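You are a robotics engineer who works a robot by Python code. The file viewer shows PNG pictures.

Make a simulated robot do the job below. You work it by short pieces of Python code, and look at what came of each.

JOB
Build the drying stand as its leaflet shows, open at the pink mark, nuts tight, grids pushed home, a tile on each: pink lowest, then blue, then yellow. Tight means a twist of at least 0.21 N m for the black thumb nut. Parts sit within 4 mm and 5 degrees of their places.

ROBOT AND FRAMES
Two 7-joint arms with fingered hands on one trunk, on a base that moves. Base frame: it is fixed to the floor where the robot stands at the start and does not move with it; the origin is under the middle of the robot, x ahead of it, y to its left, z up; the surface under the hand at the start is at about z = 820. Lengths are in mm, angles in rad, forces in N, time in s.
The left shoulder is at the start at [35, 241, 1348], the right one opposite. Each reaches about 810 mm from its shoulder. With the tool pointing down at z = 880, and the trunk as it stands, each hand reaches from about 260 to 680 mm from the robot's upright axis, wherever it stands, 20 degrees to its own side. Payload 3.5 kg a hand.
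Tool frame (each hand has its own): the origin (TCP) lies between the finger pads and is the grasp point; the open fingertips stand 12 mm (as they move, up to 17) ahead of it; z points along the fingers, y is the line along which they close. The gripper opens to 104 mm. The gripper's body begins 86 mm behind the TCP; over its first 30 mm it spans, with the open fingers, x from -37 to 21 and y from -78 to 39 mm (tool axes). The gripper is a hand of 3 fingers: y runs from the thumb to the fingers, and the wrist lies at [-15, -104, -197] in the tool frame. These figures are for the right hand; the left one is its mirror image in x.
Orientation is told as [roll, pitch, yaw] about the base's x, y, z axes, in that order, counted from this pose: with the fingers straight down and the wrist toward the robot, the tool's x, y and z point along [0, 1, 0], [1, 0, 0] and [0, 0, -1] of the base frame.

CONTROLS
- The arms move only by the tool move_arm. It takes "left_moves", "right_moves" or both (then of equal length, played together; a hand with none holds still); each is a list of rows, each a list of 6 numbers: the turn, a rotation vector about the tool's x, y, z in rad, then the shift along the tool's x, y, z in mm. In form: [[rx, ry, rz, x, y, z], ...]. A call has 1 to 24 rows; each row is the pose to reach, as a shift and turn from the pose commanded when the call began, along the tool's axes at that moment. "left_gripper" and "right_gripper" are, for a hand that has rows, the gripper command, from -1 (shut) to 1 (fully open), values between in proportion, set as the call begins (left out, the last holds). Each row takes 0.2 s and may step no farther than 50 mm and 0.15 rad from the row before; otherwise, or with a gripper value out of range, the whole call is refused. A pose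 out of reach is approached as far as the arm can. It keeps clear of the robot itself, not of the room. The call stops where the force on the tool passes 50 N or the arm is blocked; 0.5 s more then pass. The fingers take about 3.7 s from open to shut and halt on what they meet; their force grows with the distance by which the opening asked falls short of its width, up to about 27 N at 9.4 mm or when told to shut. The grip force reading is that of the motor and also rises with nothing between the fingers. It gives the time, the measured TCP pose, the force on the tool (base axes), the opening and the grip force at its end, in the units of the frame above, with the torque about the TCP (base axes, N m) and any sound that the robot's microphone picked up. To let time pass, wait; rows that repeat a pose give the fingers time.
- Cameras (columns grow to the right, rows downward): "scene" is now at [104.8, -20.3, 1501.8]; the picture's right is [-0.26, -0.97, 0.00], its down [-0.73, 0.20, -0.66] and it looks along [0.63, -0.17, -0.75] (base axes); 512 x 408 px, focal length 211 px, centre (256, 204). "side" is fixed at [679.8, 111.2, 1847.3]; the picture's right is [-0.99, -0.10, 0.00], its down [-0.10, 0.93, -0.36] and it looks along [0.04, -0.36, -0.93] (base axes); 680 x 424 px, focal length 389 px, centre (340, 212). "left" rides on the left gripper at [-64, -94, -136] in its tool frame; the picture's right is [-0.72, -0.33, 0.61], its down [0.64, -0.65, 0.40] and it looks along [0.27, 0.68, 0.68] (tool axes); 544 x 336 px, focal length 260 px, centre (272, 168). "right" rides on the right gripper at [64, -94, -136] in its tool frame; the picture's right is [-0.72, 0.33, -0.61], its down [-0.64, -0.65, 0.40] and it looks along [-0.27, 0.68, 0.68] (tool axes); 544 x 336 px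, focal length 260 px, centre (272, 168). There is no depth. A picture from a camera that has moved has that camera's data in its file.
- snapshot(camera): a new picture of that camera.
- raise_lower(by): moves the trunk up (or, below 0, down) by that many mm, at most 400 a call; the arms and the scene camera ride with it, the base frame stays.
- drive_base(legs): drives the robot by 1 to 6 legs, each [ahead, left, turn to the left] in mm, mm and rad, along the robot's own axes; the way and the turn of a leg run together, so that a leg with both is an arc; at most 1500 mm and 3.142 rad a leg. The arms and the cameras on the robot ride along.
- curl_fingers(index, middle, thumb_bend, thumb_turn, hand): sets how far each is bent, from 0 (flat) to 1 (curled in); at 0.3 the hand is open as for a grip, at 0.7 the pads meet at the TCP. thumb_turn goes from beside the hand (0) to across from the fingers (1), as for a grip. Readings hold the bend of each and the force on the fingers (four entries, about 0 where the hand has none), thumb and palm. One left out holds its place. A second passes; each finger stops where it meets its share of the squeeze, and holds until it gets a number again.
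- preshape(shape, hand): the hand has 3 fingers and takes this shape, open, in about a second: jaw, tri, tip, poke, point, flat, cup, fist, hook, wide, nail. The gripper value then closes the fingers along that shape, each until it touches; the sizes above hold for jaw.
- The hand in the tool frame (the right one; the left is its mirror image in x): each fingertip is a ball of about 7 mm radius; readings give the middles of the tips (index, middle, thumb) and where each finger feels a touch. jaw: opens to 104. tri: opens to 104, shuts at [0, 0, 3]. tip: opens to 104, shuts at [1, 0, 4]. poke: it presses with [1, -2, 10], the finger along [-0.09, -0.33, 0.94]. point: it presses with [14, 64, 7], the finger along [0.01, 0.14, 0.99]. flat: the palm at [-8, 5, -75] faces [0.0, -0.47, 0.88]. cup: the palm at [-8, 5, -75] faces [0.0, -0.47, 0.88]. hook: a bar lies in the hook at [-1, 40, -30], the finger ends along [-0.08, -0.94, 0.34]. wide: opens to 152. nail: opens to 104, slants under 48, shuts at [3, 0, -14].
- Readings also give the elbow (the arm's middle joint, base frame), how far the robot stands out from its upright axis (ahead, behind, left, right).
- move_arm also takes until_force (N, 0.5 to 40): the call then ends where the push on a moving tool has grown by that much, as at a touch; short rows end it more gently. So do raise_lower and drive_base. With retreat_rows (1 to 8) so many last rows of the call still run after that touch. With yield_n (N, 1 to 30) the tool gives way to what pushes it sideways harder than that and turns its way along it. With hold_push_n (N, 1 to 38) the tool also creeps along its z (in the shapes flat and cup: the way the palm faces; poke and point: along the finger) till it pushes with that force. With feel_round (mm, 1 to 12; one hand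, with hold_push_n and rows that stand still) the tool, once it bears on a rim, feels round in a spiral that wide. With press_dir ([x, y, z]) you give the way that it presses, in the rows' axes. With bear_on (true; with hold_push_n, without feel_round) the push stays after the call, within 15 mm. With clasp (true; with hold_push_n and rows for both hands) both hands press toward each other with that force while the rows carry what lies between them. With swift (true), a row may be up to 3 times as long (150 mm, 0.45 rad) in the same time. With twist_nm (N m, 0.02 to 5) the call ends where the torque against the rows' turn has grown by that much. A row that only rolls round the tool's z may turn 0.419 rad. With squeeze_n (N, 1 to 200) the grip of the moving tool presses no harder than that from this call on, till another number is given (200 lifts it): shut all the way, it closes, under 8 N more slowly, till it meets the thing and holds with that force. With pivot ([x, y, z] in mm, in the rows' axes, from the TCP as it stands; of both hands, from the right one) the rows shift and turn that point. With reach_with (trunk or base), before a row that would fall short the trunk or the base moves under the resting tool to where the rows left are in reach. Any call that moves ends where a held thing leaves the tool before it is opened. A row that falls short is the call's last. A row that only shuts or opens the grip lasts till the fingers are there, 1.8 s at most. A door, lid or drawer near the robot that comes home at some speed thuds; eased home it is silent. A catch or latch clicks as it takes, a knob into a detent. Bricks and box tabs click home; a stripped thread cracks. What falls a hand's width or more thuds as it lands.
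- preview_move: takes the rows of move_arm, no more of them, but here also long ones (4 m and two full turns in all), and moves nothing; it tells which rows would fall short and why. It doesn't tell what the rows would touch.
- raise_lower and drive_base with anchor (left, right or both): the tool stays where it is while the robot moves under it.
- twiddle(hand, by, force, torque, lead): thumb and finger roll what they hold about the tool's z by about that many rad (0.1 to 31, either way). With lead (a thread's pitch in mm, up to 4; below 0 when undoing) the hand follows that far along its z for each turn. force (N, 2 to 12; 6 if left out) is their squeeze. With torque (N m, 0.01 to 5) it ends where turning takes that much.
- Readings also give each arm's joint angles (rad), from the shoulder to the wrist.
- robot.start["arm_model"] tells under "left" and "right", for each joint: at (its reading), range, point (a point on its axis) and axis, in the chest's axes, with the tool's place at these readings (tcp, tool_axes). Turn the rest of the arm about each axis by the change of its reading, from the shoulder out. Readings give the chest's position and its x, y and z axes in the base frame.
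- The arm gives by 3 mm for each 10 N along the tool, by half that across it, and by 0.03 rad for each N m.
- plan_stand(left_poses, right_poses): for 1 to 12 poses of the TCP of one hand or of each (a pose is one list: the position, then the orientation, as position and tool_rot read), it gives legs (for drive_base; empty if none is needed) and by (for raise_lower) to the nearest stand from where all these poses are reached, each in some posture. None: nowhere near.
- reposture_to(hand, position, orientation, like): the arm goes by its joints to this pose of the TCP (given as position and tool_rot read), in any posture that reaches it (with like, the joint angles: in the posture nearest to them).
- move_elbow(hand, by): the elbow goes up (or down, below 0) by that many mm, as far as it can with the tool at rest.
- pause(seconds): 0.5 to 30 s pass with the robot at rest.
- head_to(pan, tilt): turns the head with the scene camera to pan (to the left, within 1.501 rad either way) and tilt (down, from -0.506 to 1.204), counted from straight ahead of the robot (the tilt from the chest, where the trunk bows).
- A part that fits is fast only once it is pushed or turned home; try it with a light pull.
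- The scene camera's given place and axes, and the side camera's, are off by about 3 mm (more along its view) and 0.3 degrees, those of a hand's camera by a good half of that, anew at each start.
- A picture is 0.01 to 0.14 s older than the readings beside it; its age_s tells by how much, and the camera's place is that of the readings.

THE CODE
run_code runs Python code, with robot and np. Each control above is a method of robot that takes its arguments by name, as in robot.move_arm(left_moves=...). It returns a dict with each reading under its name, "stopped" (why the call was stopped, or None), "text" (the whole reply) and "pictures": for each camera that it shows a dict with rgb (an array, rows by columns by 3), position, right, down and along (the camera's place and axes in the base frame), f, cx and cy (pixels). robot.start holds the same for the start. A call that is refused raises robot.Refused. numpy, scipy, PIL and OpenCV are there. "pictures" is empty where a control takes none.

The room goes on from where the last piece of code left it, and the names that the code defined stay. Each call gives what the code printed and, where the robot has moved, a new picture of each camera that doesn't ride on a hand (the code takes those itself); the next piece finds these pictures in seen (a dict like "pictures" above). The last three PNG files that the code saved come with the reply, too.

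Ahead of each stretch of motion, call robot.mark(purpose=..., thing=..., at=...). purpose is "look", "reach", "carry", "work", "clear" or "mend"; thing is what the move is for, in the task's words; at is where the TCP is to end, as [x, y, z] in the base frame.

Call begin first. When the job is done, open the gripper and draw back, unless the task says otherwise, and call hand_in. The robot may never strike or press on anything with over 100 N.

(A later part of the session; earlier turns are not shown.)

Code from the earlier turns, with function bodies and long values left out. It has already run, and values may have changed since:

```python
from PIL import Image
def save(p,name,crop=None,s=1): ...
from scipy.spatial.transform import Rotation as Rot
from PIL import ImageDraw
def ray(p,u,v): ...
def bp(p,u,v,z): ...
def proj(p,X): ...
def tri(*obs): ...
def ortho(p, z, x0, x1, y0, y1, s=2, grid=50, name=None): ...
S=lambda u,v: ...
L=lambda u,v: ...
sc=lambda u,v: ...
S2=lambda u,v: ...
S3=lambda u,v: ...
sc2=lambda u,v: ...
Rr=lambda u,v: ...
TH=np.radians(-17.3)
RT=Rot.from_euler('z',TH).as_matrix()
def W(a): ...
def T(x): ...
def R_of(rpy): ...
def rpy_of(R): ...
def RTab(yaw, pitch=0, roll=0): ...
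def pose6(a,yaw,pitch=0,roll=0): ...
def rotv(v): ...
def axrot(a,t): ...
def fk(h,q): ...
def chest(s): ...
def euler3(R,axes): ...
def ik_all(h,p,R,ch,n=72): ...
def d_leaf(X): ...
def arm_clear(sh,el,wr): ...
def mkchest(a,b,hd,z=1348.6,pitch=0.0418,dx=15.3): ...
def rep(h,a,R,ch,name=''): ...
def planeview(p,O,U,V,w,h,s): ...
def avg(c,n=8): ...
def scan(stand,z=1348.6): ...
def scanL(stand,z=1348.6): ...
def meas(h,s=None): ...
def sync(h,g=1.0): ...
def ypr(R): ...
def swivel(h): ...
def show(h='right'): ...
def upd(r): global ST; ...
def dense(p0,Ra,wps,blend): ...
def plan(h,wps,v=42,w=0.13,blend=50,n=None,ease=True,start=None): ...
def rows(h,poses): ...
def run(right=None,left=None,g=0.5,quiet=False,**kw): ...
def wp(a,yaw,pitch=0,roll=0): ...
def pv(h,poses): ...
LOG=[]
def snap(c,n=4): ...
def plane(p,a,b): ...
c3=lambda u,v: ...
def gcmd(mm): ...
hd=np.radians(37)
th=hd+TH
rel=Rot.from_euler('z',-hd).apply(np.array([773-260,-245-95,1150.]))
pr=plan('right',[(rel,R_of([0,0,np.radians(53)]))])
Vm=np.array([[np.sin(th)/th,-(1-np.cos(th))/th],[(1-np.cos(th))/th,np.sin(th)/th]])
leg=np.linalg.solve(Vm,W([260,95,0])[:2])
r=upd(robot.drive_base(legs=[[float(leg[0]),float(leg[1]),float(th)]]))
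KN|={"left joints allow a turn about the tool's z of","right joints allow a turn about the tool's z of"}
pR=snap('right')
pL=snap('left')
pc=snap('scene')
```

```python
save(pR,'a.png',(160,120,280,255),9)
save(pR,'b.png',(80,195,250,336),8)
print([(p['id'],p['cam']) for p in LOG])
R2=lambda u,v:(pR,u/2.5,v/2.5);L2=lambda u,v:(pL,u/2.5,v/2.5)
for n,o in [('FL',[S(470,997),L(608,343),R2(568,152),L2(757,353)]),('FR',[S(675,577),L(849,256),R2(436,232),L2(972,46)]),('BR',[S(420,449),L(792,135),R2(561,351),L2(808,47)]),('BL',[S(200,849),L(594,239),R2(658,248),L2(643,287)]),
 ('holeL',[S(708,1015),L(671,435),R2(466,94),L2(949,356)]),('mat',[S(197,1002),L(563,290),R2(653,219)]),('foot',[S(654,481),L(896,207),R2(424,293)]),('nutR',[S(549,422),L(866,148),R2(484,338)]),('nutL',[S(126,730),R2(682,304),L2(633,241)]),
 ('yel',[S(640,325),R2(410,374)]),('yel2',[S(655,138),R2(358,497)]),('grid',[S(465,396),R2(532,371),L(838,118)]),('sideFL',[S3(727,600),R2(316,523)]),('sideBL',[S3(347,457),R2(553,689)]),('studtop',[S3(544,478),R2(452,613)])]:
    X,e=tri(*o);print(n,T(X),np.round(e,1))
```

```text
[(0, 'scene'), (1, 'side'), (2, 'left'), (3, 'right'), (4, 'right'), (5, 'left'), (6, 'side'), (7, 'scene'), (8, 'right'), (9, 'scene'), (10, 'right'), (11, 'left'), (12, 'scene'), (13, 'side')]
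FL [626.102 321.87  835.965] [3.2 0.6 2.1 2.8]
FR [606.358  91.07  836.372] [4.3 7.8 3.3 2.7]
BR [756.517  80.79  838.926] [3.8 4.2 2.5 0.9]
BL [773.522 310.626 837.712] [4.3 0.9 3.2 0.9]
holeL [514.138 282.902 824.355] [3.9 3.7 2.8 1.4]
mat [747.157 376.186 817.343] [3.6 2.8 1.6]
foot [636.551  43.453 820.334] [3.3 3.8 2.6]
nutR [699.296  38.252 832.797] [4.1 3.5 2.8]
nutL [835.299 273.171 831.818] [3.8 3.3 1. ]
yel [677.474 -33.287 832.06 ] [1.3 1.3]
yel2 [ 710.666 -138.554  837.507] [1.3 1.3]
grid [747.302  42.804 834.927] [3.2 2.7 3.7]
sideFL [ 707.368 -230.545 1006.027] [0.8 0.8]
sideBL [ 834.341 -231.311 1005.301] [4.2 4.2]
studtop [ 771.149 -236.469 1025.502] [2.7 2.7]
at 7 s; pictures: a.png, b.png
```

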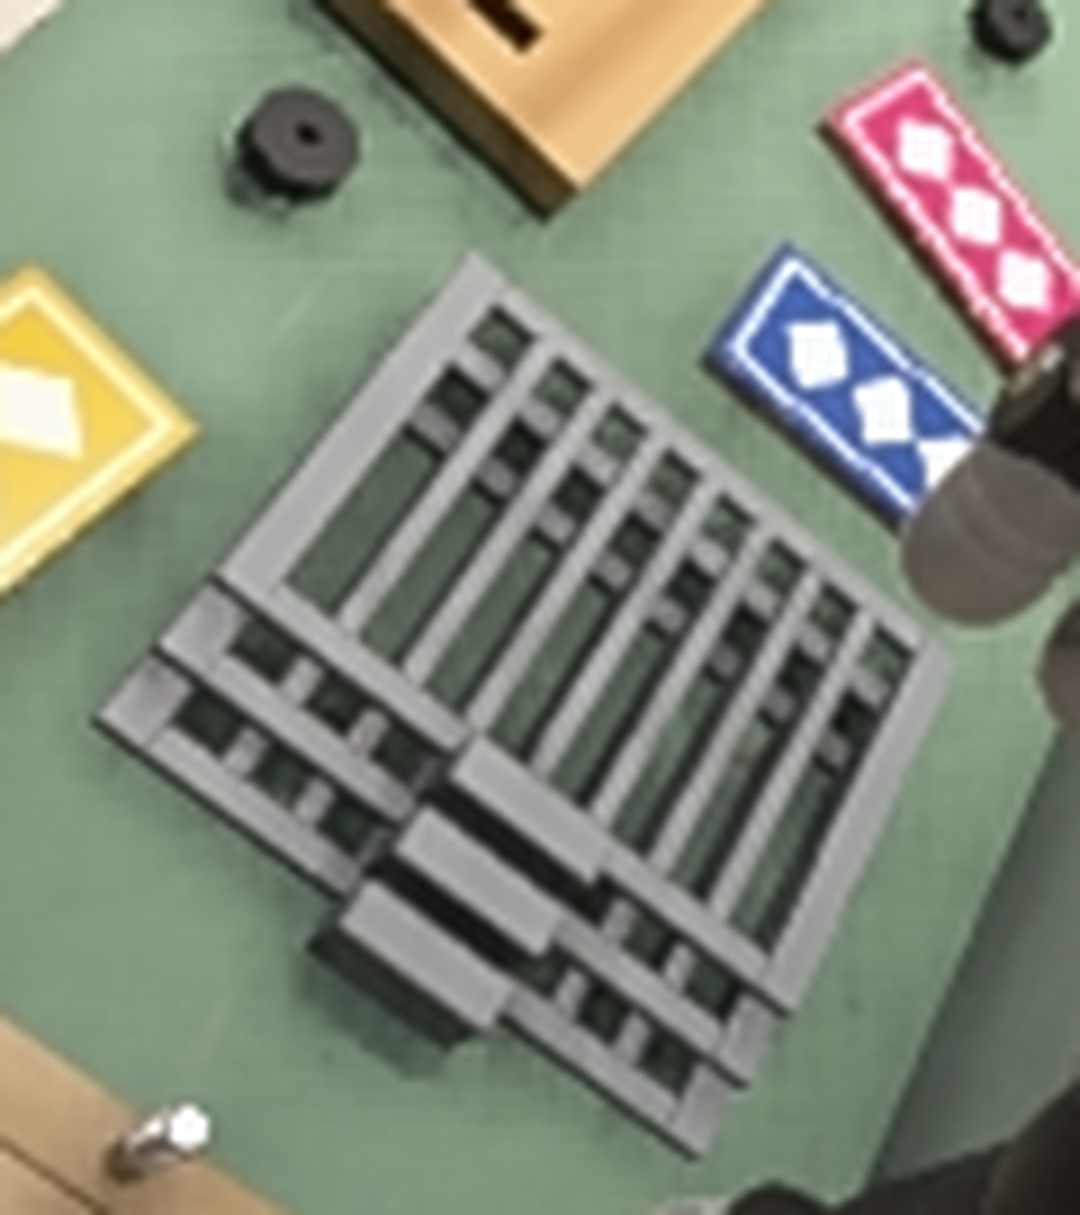

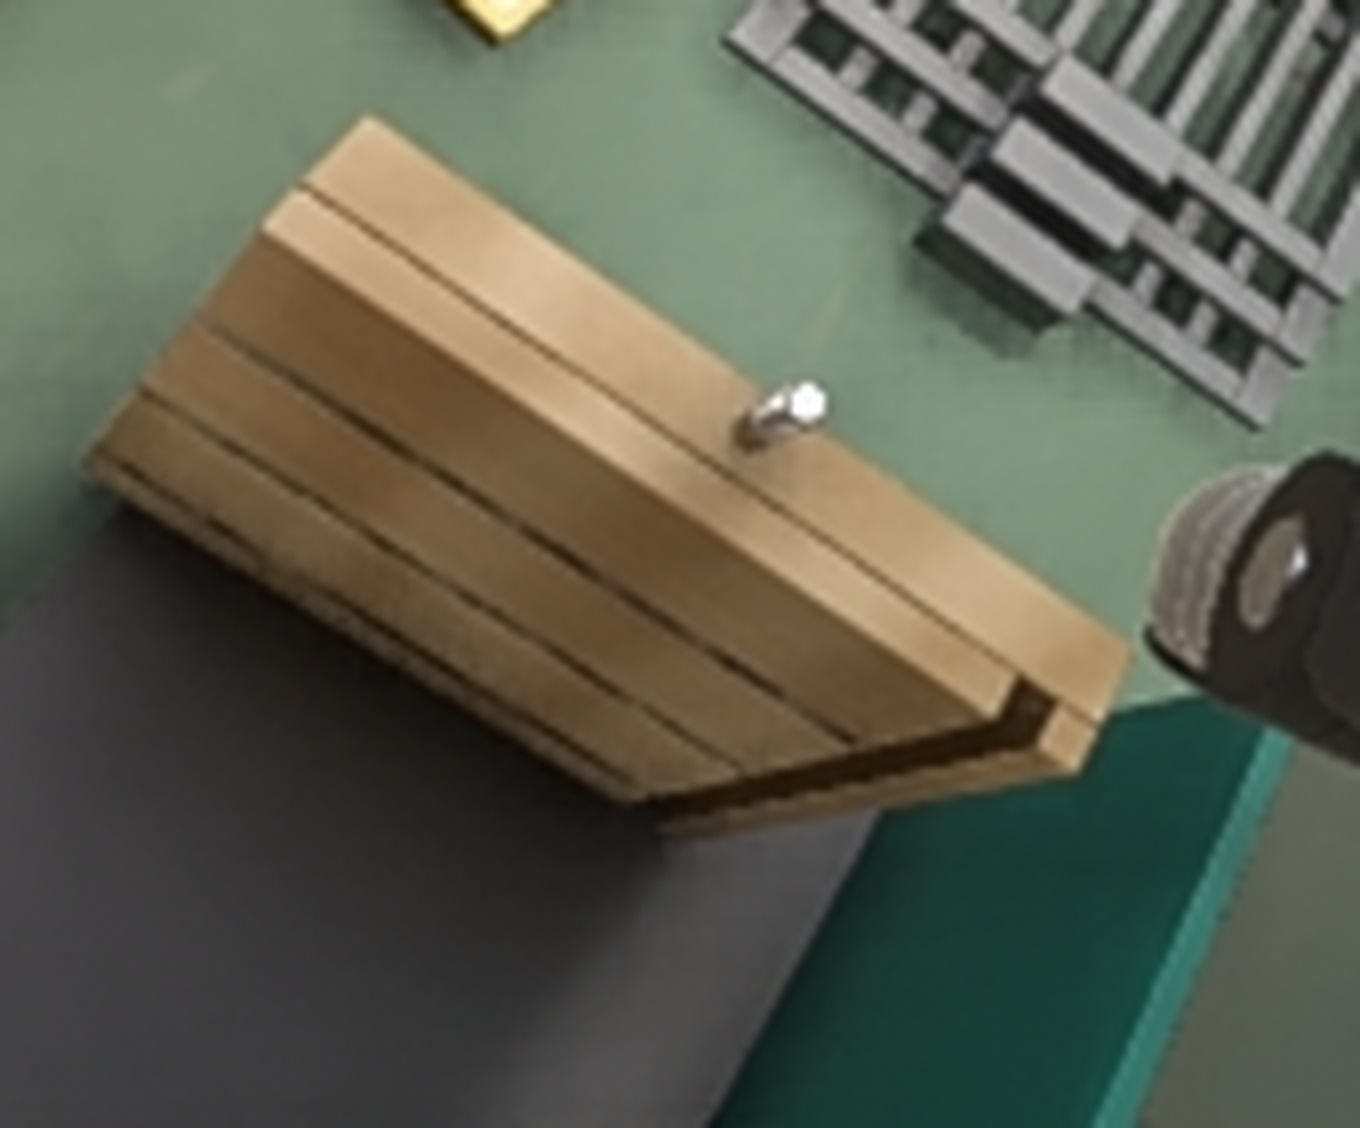

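```python
from scipy.optimize import least_squares
from scipy.ndimage import map_coordinates, gaussian_filter
PV={};PRI={}
def setp(name,val,sig): PV[name]=np.array(val,float).ravel();PRI[name]=(PV[name].copy(),np.broadcast_to(np.array(sig,float),PV[name].shape).copy())
for c_ in ['scene','side']: setp('cam_'+c_,[0]*6,[3,3,5,.005,.005,.005])
for c_ in ['left','right']: setp('cam_'+c_,[0]*6,[1.7,1.7,2.5,.003,.003,.003])
def cc(p,V=None):
    V=V or PV
    Rm=np.stack([p['right'],p['down'],p['along']],1);u,_,vt=np.linalg.svd(Rm);Rm=u@vt
    o=V['cam_'+p['cam']]+V.get('pic%d'%p['id'],np.zeros(6))
    R2_=Rm@rotv(o[3:]);q=dict(p);q['position']=p['position']+Rm@o[:3];q['right'],q['down'],q['along']=R2_.T;return q
def rect(x0,x1,y0,y1,z=0): return [[[x0,y0,z],[x0,y1,z]],[[x0,y1,z],[x1,y1,z]],[[x1,y1,z],[x1,y0,z]],[[x1,y0,z],[x0,y0,z]]] # front,left,back,right
def place(o,S_):
    S_=np.array(S_,float);ang=np.radians([o[5],o[4],o[3]]) if len(o)>4 else np.radians([0,0,o[3]])
    return (S_@Rot.from_euler('xyz',ang).as_matrix().T+o[:3])@RT.T
MOD={}
setp('base',[690.5,201,837,-4],[20,20,20,10]);setp('base_d',[150,231,82,13,181],5)
def m_base(V):
    d,w,sl,sw,sp=V['base_d']
    return place(V['base'],rect(-d/2,d/2,-w/2,w/2)+rect(-sl/2,sl/2,sp/2-sw/2,sp/2+sw/2)+rect(-sl/2,sl/2,-sp/2-sw/2,-sp/2+sw/2))
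MOD['base']=m_base
setp('bar',[514,192,826,0],[20,20,20,10]);setp('bar_d',[40,220,65,40],5)
def m_bar(V):
    d,w,l,s=V['bar_d'];d/=2;w/=2;s/=2
    pts=[[-d,-w],[-d,w],[d,w],[d,s],[l,s],[l,-s],[d,-s],[d,-w],[-d,-w]]
    return place(V['bar'],[[a+[0],b+[0]] for a,b in zip(pts[:-1],pts[1:])])
MOD['bar']=m_bar
setp('mat',[748,376,820,0],[20,20,20,10])
MOD['mat']=lambda V:place(V['mat'],[[[0,0,0],[-100,0,0]],[[-100,0,0],[-300,0,0]],[[0,0,0],[0,50,0]]])
setp('tile_d',[49,98],5)
setp('yellow',[695,-87,830,-7],[20,20,20,10]);setp('pink',[858,193,830,76],[20,20,20,10]);setp('blue',[865,104,830,90],[20,20,20,10])
for n_ in ['yellow','pink','blue']: MOD[n_]=(lambda n_:lambda V:place(V[n_],rect(-V['tile_d'][0]/2,V['tile_d'][0]/2,-V['tile_d'][1]/2,V['tile_d'][1]/2)))(n_)
# side: origin at stud foot, on top face
setp('side_d',[130,12,7,160,50,57],[3,1,2,10,3,3])
setp('sL',[772,-236.5,1005,0,0,0],[20,20,20,5,1,1]);setp('sR',[772,-355,1005,0,0,0],[20,20,20,5,1,1])
def side_segs(V,sg):
    l,t,r_,H,g0,g1=V['side_d'];l/=2;o=sg*t/2;i=-sg*(t/2+r_)
    return [[[-l,o,0],[l,o,0]],[[-l,i,0],[g0,i,0]],[[-l,o,0],[-l,i,0]],[[l,o,0],[l,i,0]], #0 top outer,1 top inner,2 top front,3 top back
      [[-l,o,0],[-l,o,-H]],[[-l,i,0],[-l,i,-H]],[[l,o,0],[l,o,-H]],[[l,i,0],[l,i,-H]], #4 front outer,5 front inner,6 back outer,7 back inner
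      [[-l,o,-H],[l,o,-H]],[[-l,i,-H],[g0,i,-H]],[[g0,i,0],[g0,i,-H]],[[g1,i,0],[g1,i,-H]],[[-l,o,-H],[-l,i,-H]]] #8 bottom outer,9 bottom inner,10,11 groove,12 bottom front
MOD['sL']=lambda V:place(V['sL'],side_segs(V,1));MOD['sR']=lambda V:place(V['sR'],side_segs(V,-1))
def find_edges(p,segs,rng,step=2.,thr=6,mask=None):
    if 'f32' not in p: p['f32']=gaussian_filter(p['rgb'].astype(np.float32),(0.5,0.5,0))
    q=cc(p);res=[];H_,W_=p['rgb'].shape[:2]
    for k,s in segs:
        uv=proj(q,s);Ln=np.linalg.norm(uv[1]-uv[0]);n=int(Ln/step)
        if n<2: continue
        ts=np.linspace(min(.3,1.5/Ln),1-min(.3,1.5/Ln),min(n,60));pts=proj(q,s[0]+ts[:,None]*(s[1]-s[0]))
        dv=(uv[1]-uv[0])/Ln;nv=np.array([-dv[1],dv[0]]);of=np.arange(-rng-.5,rng+.51,.25)
        G=pts[:,None]+of[None,:,None]*nv
        I=np.stack([sum(map_coordinates(p['f32'][...,c_],[G[...,1]-.5+e*dv[1],G[...,0]-.5+e*dv[0]],order=1,mode='nearest') for e in(-.8,0,.8))/3 for c_ in range(3)],-1)
        g=np.linalg.norm(I[:,4:]-I[:,:-4],axis=-1);o2=of[2:-2]
        for t,pt,gi in zip(ts,pts,g):
            if not(2<pt[0]<W_-2 and 2<pt[1]<H_-2): continue
            if p.get('mask') is not None and p['mask'][int(pt[1]),int(pt[0])]: continue
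            pk=[j for j in range(1,len(gi)-1) if gi[j]>=gi[j-1] and gi[j]>gi[j+1] and gi[j]>thr]
            if not pk: continue
            j=max(pk,key=lambda j:gi[j]*np.exp(-.5*(o2[j]/rng)**2))
            lo,hi=max(0,j-3),min(len(gi),j+4);wt=np.clip(gi[lo:hi]-.7*gi[j],0,None)
            res.append((k,t,*(pt+nv*(wt@o2[lo:hi]/wt.sum())),*nv))
    return np.array(res).reshape(-1,6)
def fit(obs,free,rngs=(3,2,1.5),pics=True,extra=None,verbose=True):
    free=list(free)
    if pics:
        for i in sorted({o[0] for o in obs}):
            if LOG[i]['cam']=='side': continue
            if 'pic%d'%i not in PV: setp('pic%d'%i,[0]*6,[.5,.5,.5,.0015,.0015,.0015])
            free.append('pic%d'%i)
    sz=np.cumsum([0]+[len(PV[n]) for n in free])
    def unpack(x):
        V=dict(PV);V.update({n:x[sz[i]:sz[i+1]] for i,n in enumerate(free)});return V
    x0=np.concatenate([PRI[n][0] for n in free]);sg=np.concatenate([PRI[n][1] for n in free])
    for rng in rngs:
        E=[]
        for i,m,ks in obs:
            Sg=MOD[m](PV);ks=range(len(Sg)) if ks is None else ks
            e=find_edges(LOG[i],[(k,Sg[k]) for k in ks],rng);k=e[:,0].astype(int)
            cnt=np.bincount(k,minlength=len(Sg))[k]
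            E.append((i,m,e,k,1/np.sqrt(.25**2+cnt*.2**2)))
        def raw(V):
            Sm={m:MOD[m](V) for m in {o[1] for o in obs}};Q={i:cc(LOG[i],V) for i in {o[0] for o in obs}};o=[]
            for i,m,e,k,w in E:
                s=Sm[m][k];o.append(((proj(Q[i],s[:,0]+e[:,1:2]*(s[:,1]-s[:,0]))-e[:,2:4])*e[:,4:6]).sum(1))
            return o
        x=np.concatenate([PV[n] for n in free]);w0=np.concatenate([e[4] for e in E])
        for it in range(3):
            rr=np.concatenate(raw(unpack(x)));w=w0/np.sqrt(1+(rr/(max(.5,rng/2/(it+1))))**2)
            f=lambda x:np.concatenate([np.concatenate(raw(unpack(x)))*w,(x-x0)/sg]+([extra(unpack(x))] if extra else []))
            s=least_squares(f,x,x_scale=sg,max_nfev=4);x=s.x
        PV.update(unpack(x))
    sd=np.sqrt(np.diag(np.linalg.inv(s.jac.T@s.jac)))
    if verbose:
        for i,n in enumerate(free): print(n,np.round(PV[n],4 if n[:3] in('cam','pic') else 2).tolist(),'' if n[:3]=='pic' else '+-%s'%np.round(sd[sz[i]:sz[i+1]],2).tolist())
        print('rms',[(e[0],e[1],round(float(np.median(abs(r_))),2)) for e,r_ in zip(E,raw(PV)) if len(r_)])
def overlay(i,items,name,crop=None,s=None,pad=15):
    p=LOG[i];q=cc(p);Ls=[]
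    for it in items:
        m,ks=it if isinstance(it,tuple) else (it,None)
        Sg=MOD[m](PV) if isinstance(m,str) else m
        Ls+=[proj(q,Sg[k]) for k in (range(len(Sg)) if ks is None else ks)]
    A=np.concatenate(Ls);H_,W_=p['rgb'].shape[:2]
    if crop is None: crop=(max(0,int(A[:,0].min()-pad)),max(0,int(A[:,1].min()-pad)),min(W_,int(A[:,0].max()+pad)),min(H_,int(A[:,1].max()+pad)))
    s=s or min(10,1100/max(crop[2]-crop[0],crop[3]-crop[1]))
    im=Image.fromarray(p['rgb']).crop(crop);w_,h_=im.size;im=im.resize((round(w_*s),round(h_*s)),Image.BICUBIC);d=ImageDraw.Draw(im)
    for l in Ls: d.line([tuple((x-crop[:2])*[im.width/w_,im.height/h_]-.5) for x in l],fill=(0,255,255))
    im.save(name)
PTS=[[(1,*S(470,997)[1:]),(2,304,171.5),(10,568/2.5,152/2.5),(11,757/2.5,353/2.5)],[(1,*S(420,449)[1:]),(2,396,67.5),(10,561/2.5,351/2.5),(11,808/2.5,47/2.5)],[(1,*S(200,849)[1:]),(2,297,119.5),(10,658/2.5,248/2.5),(11,643/2.5,287/2.5)],
[(1,*S(708,1015)[1:]),(2,335.5,217.5),(10,466/2.5,94/2.5),(11,949/2.5,356/2.5)],[(1,*S(835,668)[1:]),(2,445.5,178),(11,1133/2.5,69/2.5)],[(1,*S(197,1002)[1:]),(2,281.5,145),(10,653/2.5,219/2.5)],[(1,*S(654,481)[1:]),(2,448,103.5),(10,424/2.5,293/2.5)],[(1,*S(549,422)[1:]),(2,433,74),(10,484/2.5,338/2.5)],[(1,*S3(544,478)[1:]),(10,452/2.5,613/2.5)]]
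def fpt(x):
    V=dict(PV);V['cam_side'],V['cam_left'],V['cam_right']=x[:6],x[6:12],x[12:];o=[]
    for ob in PTS:
        ob=[(cc(LOG[i],V),u,v) for i,u,v in ob];X,_=tri(*ob);o+=[(proj(q,X)-[u,v])/.6 for q,u,v in ob]
    return np.concatenate(o+[x/np.concatenate([PRI['cam_'+c_][1] for c_ in['side','left','right']])])
s=least_squares(fpt,np.zeros(18),loss='soft_l1');PV['cam_side'],PV['cam_left'],PV['cam_right']=s.x[:6],s.x[6:12],s.x[12:];print(s.x,np.std(s.fun))
OB=[(1,'base',None),(1,'bar',None),(1,'mat',[0,1,2]),(1,'yellow',None),(1,'pink',None),(1,'blue',None),(1,'sL',[0,1,2,4,6,8]),(1,'sR',[0,1,2,3,5,7]),
(2,'base',None),(2,'bar',None),(2,'mat',[0,1]),(2,'pink',None),(2,'blue',None),
(10,'base',None),(10,'bar',[1,2,4,5]),(10,'mat',None),(10,'yellow',None),(10,'sL',[0,1,2,3,5,7,9,10,11]),
(11,'base',None),(11,'bar',None),(11,'mat',[1]),(11,'pink',None),(11,'blue',None),
(7,'base',[0,1,2,3]),(7,'bar',None),(7,'mat',[0,1]),(12,'base',[0,1,2,3]),(12,'bar',None),(12,'mat',[0,1]),(12,'sL',[4,6,8,1])]
import time;t0=time.time()
fit(OB,['cam_scene','cam_side','cam_left','cam_right','base','base_d','bar','bar_d','mat','tile_d','yellow','pink','blue','side_d','sL','sR'],rngs=(3,2,1.5,1.2));print(time.time()-t0)
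overlay(10,['base','bar','mat','yellow','sL'],'a.png');overlay(11,['base','bar','pink','blue'],'b.png');overlay(1,['base','bar','pink','blue','yellow','sL','sR'],'c.png')
```

```text
[ 0.871  0.763  0.532 -0.002  0.004  0.002  0.208 -2.985  4.009  0.001 -0.    -0.    -0.082  0.374 -2.351  0.    -0.001 -0.   ] 0.6195536303343082
cam_scene [-0.3203, 2.7, -3.93, -0.0043, 0.0003, -0.0011] +-[1.77, 1.97, 1.86, 0.0, 0.0, 0.0]
cam_side [1.9288, 1.5448, -0.1277, -0.0015, 0.0015, -0.001] +-[2.31, 2.39, 2.2, 0.0, 0.0, 0.0]
cam_left [-0.358, -2.9545, 3.4568, 0.0001, -0.0001, -0.0008] +-[1.17, 1.22, 1.45, 0.0, 0.0, 0.0]
cam_right [-1.2515, -0.479, -2.1621, 0.0005, 0.0011, 0.0003] +-[1.31, 1.4, 1.69, 0.0, 0.0, 0.0]
base [689.78, 201.74, 840.77, -4.15] +-[1.16, 0.99, 1.76, 0.13]
base_d [150.76, 230.95, 80.95, 12.75, 180.71] +-[0.53, 0.64, 0.45, 0.25, 0.51]
bar [512.41, 191.74, 827.96, -0.32] +-[1.12, 0.98, 1.75, 0.13]
bar_d [40.23, 220.79, 65.25, 39.89] +-[0.25, 0.62, 0.3, 0.31]
mat [746.21, 375.46, 819.3, -0.05] +-[1.38, 1.22, 1.95, 0.15]
tile_d [45.04, 98.08] +-[0.31, 0.45]
yellow [692.36, -86.15, 831.18, -7.81] +-[1.22, 1.23, 1.87, 0.54]
pink [856.2, 192.19, 828.42, 74.77] +-[1.48, 1.12, 1.96, 0.46]
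blue [862.18, 104.31, 828.6, 90.27] +-[1.55, 1.15, 2.0, 0.48]
side_d [130.98, 11.84, 6.33, 159.43, 47.41, 54.34] +-[0.62, 0.9, 0.92, 1.12, 0.53, 0.56]
sL [769.78, -236.66, 1002.47, -0.3, 0.04, 0.25] +-[1.25, 1.46, 1.62, 0.2, 0.18, 0.14]
sR [771.01, -359.13, 998.85, -0.27, 0.15, -0.18] +-[1.84, 4.75, 6.24, 0.86, 0.46, 0.92]
pic2 [-0.0719, -0.385, 0.1802, 0.0007, -0.0005, -0.0005] 
pic7 [0.1099, 0.0407, -0.0411, -0.0001, 0.0006, -0.0001] 
pic10 [-0.1083, -0.0414, -0.0865, 0.0001, 0.0003, 0.0001] 
pic11 [0.0409, 0.1294, -0.0419, -0.0007, 0.0004, 0.0002] 
pic12 [-0.1188, 0.0343, 0.0018, -0.0003, -0.0006, 0.0] 
rms [(1, 'base', 0.08), (1, 'bar', 0.06), (1, 'mat', 0.06), (1, 'yellow', 0.53), (1, 'pink', 0.12), (1, 'blue', 0.14), (1, 'sL', 0.17), (1, 'sR', 0.12), (2, 'base', 0.09), (2, 'bar', 0.07), (2, 'mat', 0.1), (2, 'pink', 0.17), (2, 'blue', 0.2), (10, 'base', 0.15), (10, 'bar', 0.13), (10, 'mat', 0.12), (10, 'yellow', 0.31), (10, 'sL', 0.08), (11, 'base', 0.08), (11, 'bar', 0.05), (11, 'mat', 0.07), (11, 'pink', 0.16), (11, 'blue', 0.16), (7, 'base', 0.14), (7, 'bar', 0.14), (7, 'mat', 0.04), (12, 'base', 0.09), (12, 'bar', 0.08), (12, 'mat', 0.07), (12, 'sL', 0.12)]
7.3445518016815186
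at 7 s; pictures: a.png, b.png, c.png
```

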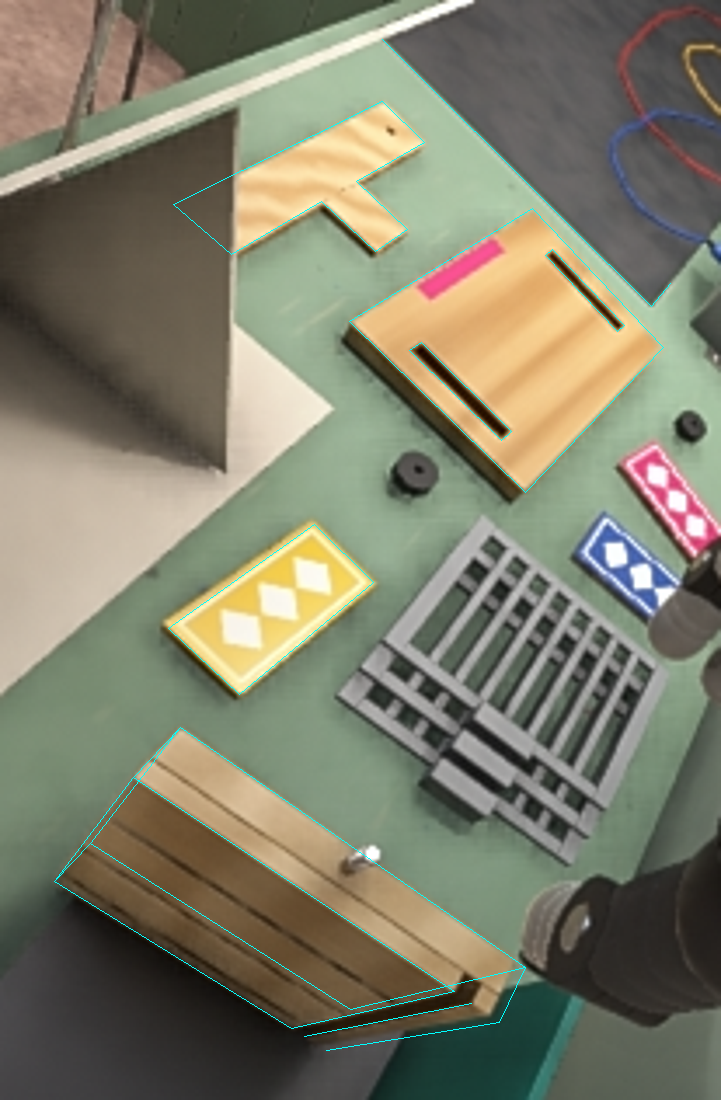

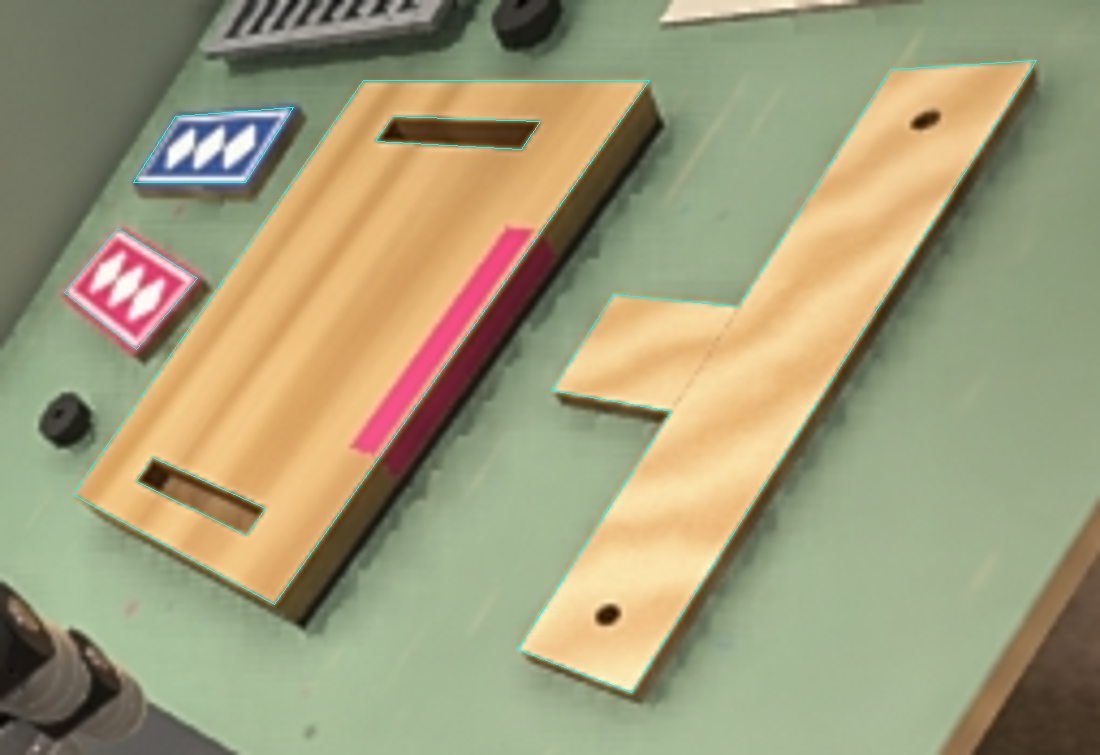

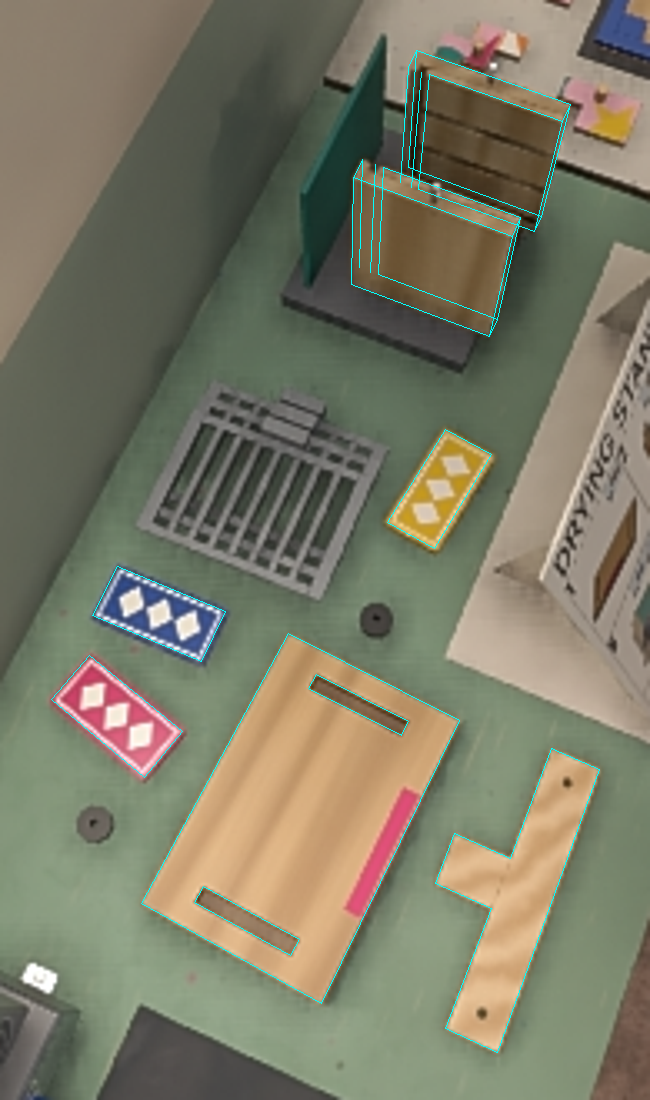

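```python
setp('base_d',[150,230,80.8,12.8,180],[.15,.15,1,1,.15]);setp('bar_d',[40,220,65,40],.2)
setp('side_d',[130,12,6,160,49,56],[.2,.3,1,3,3,3])
OB=[(1,'base',None),(1,'bar',None),(1,'mat',[0,1,2]),(1,'sL',[0,1,2,4,6,8]),(1,'sR',[0,1,2,3,5]),
(2,'base',None),(2,'bar',None),(2,'mat',[0,1]),
(10,'base',None),(10,'bar',[1,2,4,5]),(10,'mat',None),(10,'sL',[0,1,2,3,5,9]),
(11,'base',None),(11,'bar',None),(11,'mat',[1]),
(7,'base',[0,1,2,3]),(7,'bar',None),(7,'mat',[0,1]),(12,'base',[0,1,2,3]),(12,'bar',None),(12,'mat',[0,1]),(12,'sL',[4,6,8,1]),(7,'sR',[0,3]),(7,'sL',[1,3])]
fit(OB,['cam_scene','cam_side','cam_left','cam_right','base','base_d','bar','bar_d','mat','side_d','sL','sR'],rngs=(1.5,1.2),extra=lambda V:np.array([(V['sL'][2]-V['sR'][2])/.2]))
overlay(10,[('sL',[0,1,2,3,5,7,9,10,11])],'a.png');overlay(1,[('sL',[0,1,2,3,4,6,8]),('sR',[0,1,2,3,5,7,9,10,11])],'b.png')
```

```text
cam_scene [-0.9665, 2.6528, -2.7102, -0.004, 0.0005, -0.002] +-[1.66, 1.85, 1.58, 0.0, 0.0, 0.0]
cam_side [1.0138, 1.7507, 2.1861, -0.0019, 0.0029, -0.0017] +-[2.37, 2.32, 1.65, 0.0, 0.0, 0.0]
cam_left [-0.6509, -3.4294, 3.7198, 0.0009, -0.0003, -0.0008] +-[1.2, 1.13, 1.39, 0.0, 0.0, 0.0]
cam_right [-1.2142, -1.1375, -1.202, 0.0018, 0.0012, 0.0004] +-[1.3, 1.26, 1.46, 0.0, 0.0, 0.0]
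base [689.02, 201.67, 842.64, -4.15] +-[1.14, 1.01, 1.49, 0.13]
base_d [150.02, 230.02, 80.65, 12.7, 180.01] +-[0.14, 0.14, 0.37, 0.24, 0.13]
bar [512.34, 191.78, 829.8, -0.33] +-[1.12, 0.99, 1.47, 0.13]
bar_d [40.03, 219.99, 65.0, 39.93] +-[0.15, 0.18, 0.16, 0.17]
mat [745.12, 374.73, 821.36, -0.06] +-[1.32, 1.14, 1.64, 0.15]
side_d [130.08, 12.01, 6.13, 158.88, 49.0, 56.0] +-[0.19, 0.29, 0.37, 0.96, 3.0, 3.0]
sL [769.02, -235.48, 1003.14, -0.21, 0.07, 0.32] +-[1.18, 1.14, 1.51, 0.2, 0.19, 0.13]
sR [769.55, -354.22, 1003.12, -0.29, 0.31, -0.12] +-[1.43, 1.36, 1.52, 0.85, 0.52, 0.95]
pic2 [-0.112, -0.2629, 0.1816, 0.0004, -0.0005, -0.0003] 
pic7 [0.034, -0.0481, 0.0283, 0.0004, 0.0002, -0.0007] 
pic10 [-0.105, -0.0984, -0.0481, 0.0004, 0.0003, 0.0001] 
pic11 [0.0557, -0.0338, -0.0328, -0.0002, 0.0005, 0.0001] 
pic12 [-0.0608, 0.1218, -0.0554, -0.0008, -0.0002, 0.0005] 
rms [(1, 'base', 0.07), (1, 'bar', 0.07), (1, 'mat', 0.06), (1, 'sL', 0.17), (1, 'sR', 0.14), (2, 'base', 0.11), (2, 'bar', 0.06), (2, 'mat', 0.1), (10, 'base', 0.17), (10, 'bar', 0.11), (10, 'mat', 0.12), (10, 'sL', 0.09), (11, 'base', 0.1), (11, 'bar', 0.06), (11, 'mat', 0.06), (7, 'base', 0.14), (7, 'bar', 0.14), (7, 'mat', 0.05), (12, 'base', 0.09), (12, 'bar', 0.07), (12, 'mat', 0.05), (12, 'sL', 0.14), (7, 'sR', 0.19), (7, 'sL', 0.14)]
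at 7 s; pictures: a.png, b.png
```

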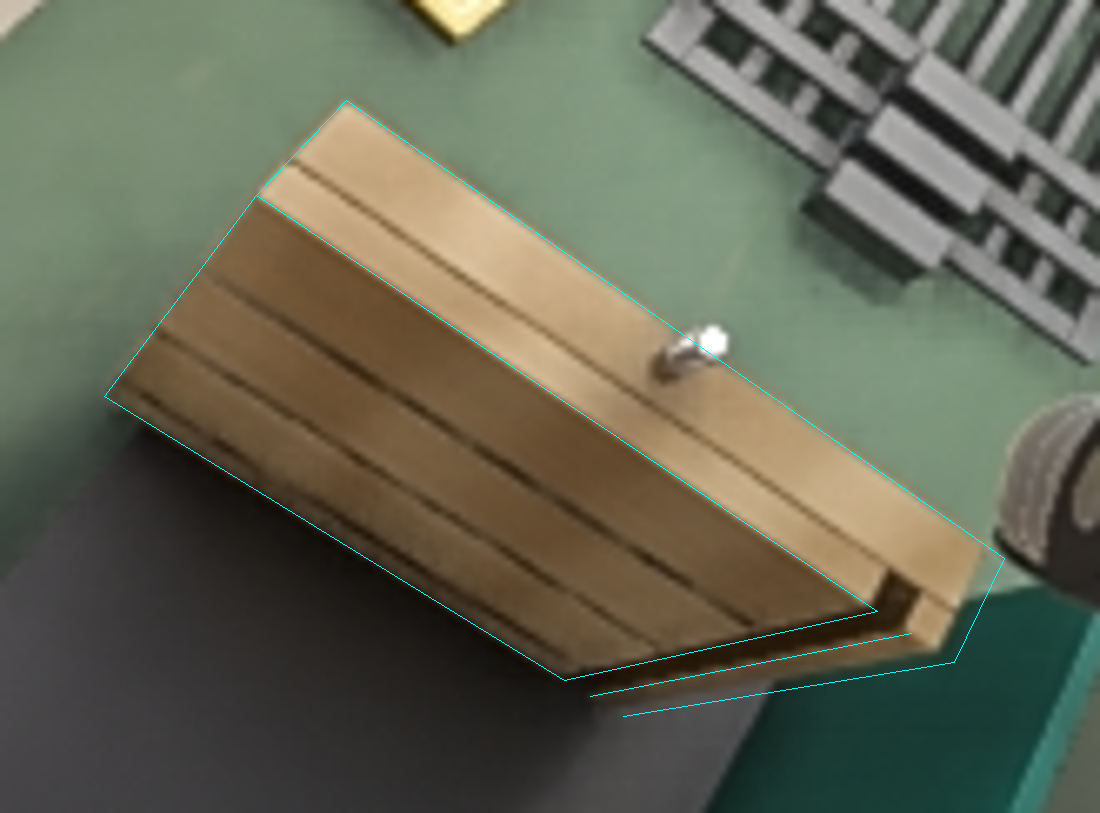

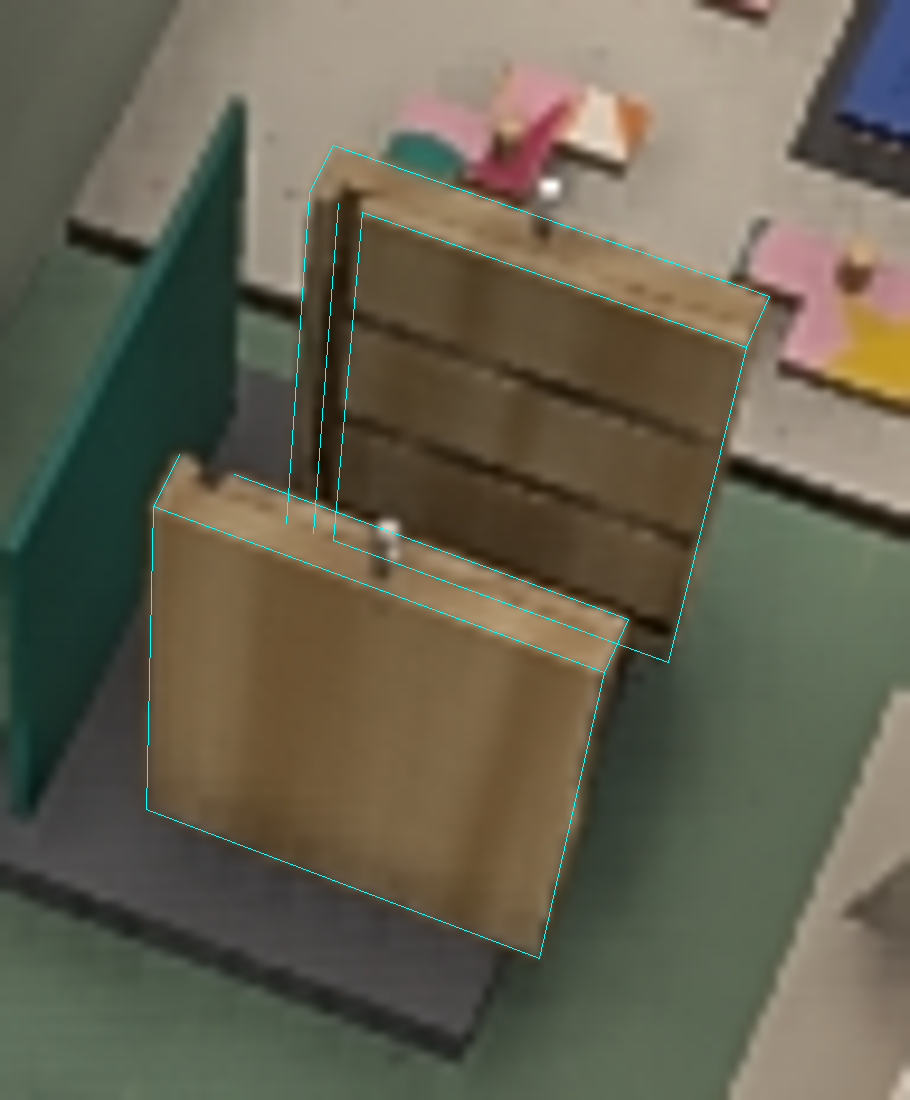

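```python
def straight(i,a,b,z):
    p=LOG[i];q=cc(p);s=np.array([bp(q,*a,z),bp(q,*b,z)]);e=find_edges(p,[(0,s)],3)
    d=(e[:,2:4]-a)@e[0,4:6];t=np.linalg.norm(e[:,2:4]-a,axis=1)/np.linalg.norm(np.subtract(b,a))*2-1
    print(i,np.polyfit(t,d,2),np.round(d[::5],1))
straight(11,(346,320),(540,15),820)
straight(10,(2,85.5),(205,1.5),1090)
straight(2,(300,280),(542,223),820)
q=cc(LOG[10])
for z in [1003,995,990]:
    X=[T(bp(q,80+u/8,195+v/8,z)) for u,v in [(367,113),(1134,655),(1078,772),(261,231),(750,432),(994,724),(1037,748)]];print(z,np.array(X)[:,:2].round(1).tolist())
```

```text
11 [0.621 0.221 0.263] [0.7 0.5 0.4 0.4]
10 [0.225 0.01  0.698] [0.7 0.8 0.9 0.6 0.6 0.7 0.9 0.7 0.7 0.8 0.8 1. ]
2 [-2.011  0.232  3.156] [-1.8  2.6  2.7  2.4  2.3]
1003 [[703.9, -229.2], [830.2, -230.6], [830.4, -247.5], [704.3, -247.6], [766.9, -235.0], [816.4, -248.3], [823.5, -247.9]]
995 [[703.6, -226.2], [833.5, -227.7], [833.7, -245.1], [704.0, -245.1], [768.4, -232.2], [819.3, -245.9], [826.5, -245.4]]
990 [[703.4, -224.4], [835.6, -225.8], [835.7, -243.5], [703.8, -243.6], [769.4, -230.4], [821.1, -244.4], [828.5, -243.9]]
at 7 s; pictures: none, as the robot has not moved
```

```python
for c_ in ['scene','side']: PRI['cam_'+c_]=(np.zeros(6),np.array([3,3,7,.005,.005,.005]))
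for c_ in ['left','right']: PRI['cam_'+c_]=(np.zeros(6),np.array([1.8,1.8,4,.003,.003,.003]))
def ex(V):
    Sg=MOD['sL'](V);q=cc(LOG[10],V)
    return np.concatenate([[(V['sL'][2]-V['sR'][2])/.2],(proj(q,Sg[3][0])-[80+1134/8,195+655/8])/.2,(proj(q,Sg[0][0])-[80+367/8,195+113/8])/.2])
FR=['cam_scene','cam_side','cam_left','cam_right','base','base_d','bar','bar_d','mat','side_d','sL','sR']
fit(OB,FR,rngs=(1.5,),extra=ex,verbose=False)
OB=[o if o[:2]!=(10,'sL') else (10,'sL',[0,1,2,3,5,7,9,10,11]) for o in OB]
fit(OB,FR,rngs=(1.5,1.2),extra=lambda V:np.array([(V['sL'][2]-V['sR'][2])/.2]))
overlay(10,[('sL',[0,1,2,3,5,7,9,10,11])],'a.png');overlay(1,[('sL',[0,1,2,3,4,6,8]),('sR',[0,1,2,3,5,7,9,10,11])],'b.png');overlay(12,[('sL',[0,1,2,3,4,6,8]),('sR',[0,1,2,3,5,7,9,10,11])],'c.png')
```

```text
cam_scene [-0.041, 3.7605, -0.4958, -0.0047, -0.0001, 0.0007] +-[1.67, 1.87, 1.88, 0.0, 0.0, 0.0]
cam_side [0.6254, 1.1466, 5.1394, -0.0035, 0.0033, -0.0011] +-[2.38, 2.32, 1.89, 0.0, 0.0, 0.0]
cam_left [0.183, -2.6547, 5.4545, 0.0008, 0.0005, -0.0001] +-[1.26, 1.2, 1.68, 0.0, 0.0, 0.0]
cam_right [0.1009, -1.0656, -5.0924, -0.0011, -0.0, -0.0012] +-[1.35, 1.35, 1.75, 0.0, 0.0, 0.0]
base [689.17, 201.7, 840.26, -4.21] +-[1.22, 1.06, 1.74, 0.13]
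base_d [150.04, 230.02, 80.64, 12.69, 180.01] +-[0.14, 0.14, 0.38, 0.24, 0.13]
bar [512.4, 191.95, 827.55, -0.38] +-[1.2, 1.04, 1.72, 0.13]
bar_d [40.01, 219.98, 64.98, 39.94] +-[0.15, 0.18, 0.16, 0.17]
mat [745.62, 374.69, 819.04, -0.12] +-[1.39, 1.19, 1.88, 0.15]
side_d [129.97, 12.05, 6.53, 160.61, 50.48, 57.57] +-[0.19, 0.29, 0.37, 0.95, 0.48, 0.51]
sL [769.13, -236.15, 998.47, -0.18, 0.01, -0.06] +-[1.26, 1.21, 1.72, 0.19, 0.18, 0.13]
sR [769.63, -355.52, 998.45, -0.25, 0.35, -0.05] +-[1.5, 1.43, 1.74, 0.84, 0.51, 0.95]
pic2 [-0.0754, -0.2458, 0.1816, 0.0005, -0.0004, -0.0002] 
pic7 [0.0081, -0.0101, 0.0327, 0.0002, -0.0, -0.0005] 
pic10 [0.0078, -0.0822, -0.0796, -0.0003, -0.0, -0.0003] 
pic11 [0.0895, 0.0409, -0.0964, -0.0003, 0.0005, 0.0002] 
pic12 [-0.0092, 0.1146, -0.0352, -0.0006, 0.0, 0.0006] 
rms [(1, 'base', 0.08), (1, 'bar', 0.07), (1, 'mat', 0.05), (1, 'sL', 0.11), (1, 'sR', 0.09), (2, 'base', 0.12), (2, 'bar', 0.06), (2, 'mat', 0.1), (10, 'base', 0.16), (10, 'bar', 0.14), (10, 'mat', 0.07), (10, 'sL', 0.07), (11, 'base', 0.08), (11, 'bar', 0.06), (11, 'mat', 0.06), (7, 'base', 0.14), (7, 'bar', 0.14), (7, 'mat', 0.04), (12, 'base', 0.08), (12, 'bar', 0.08), (12, 'mat', 0.06), (12, 'sL', 0.14), (7, 'sR', 0.13), (7, 'sL', 0.13)]
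at 7 s; pictures: a.png, b.png, c.png
```

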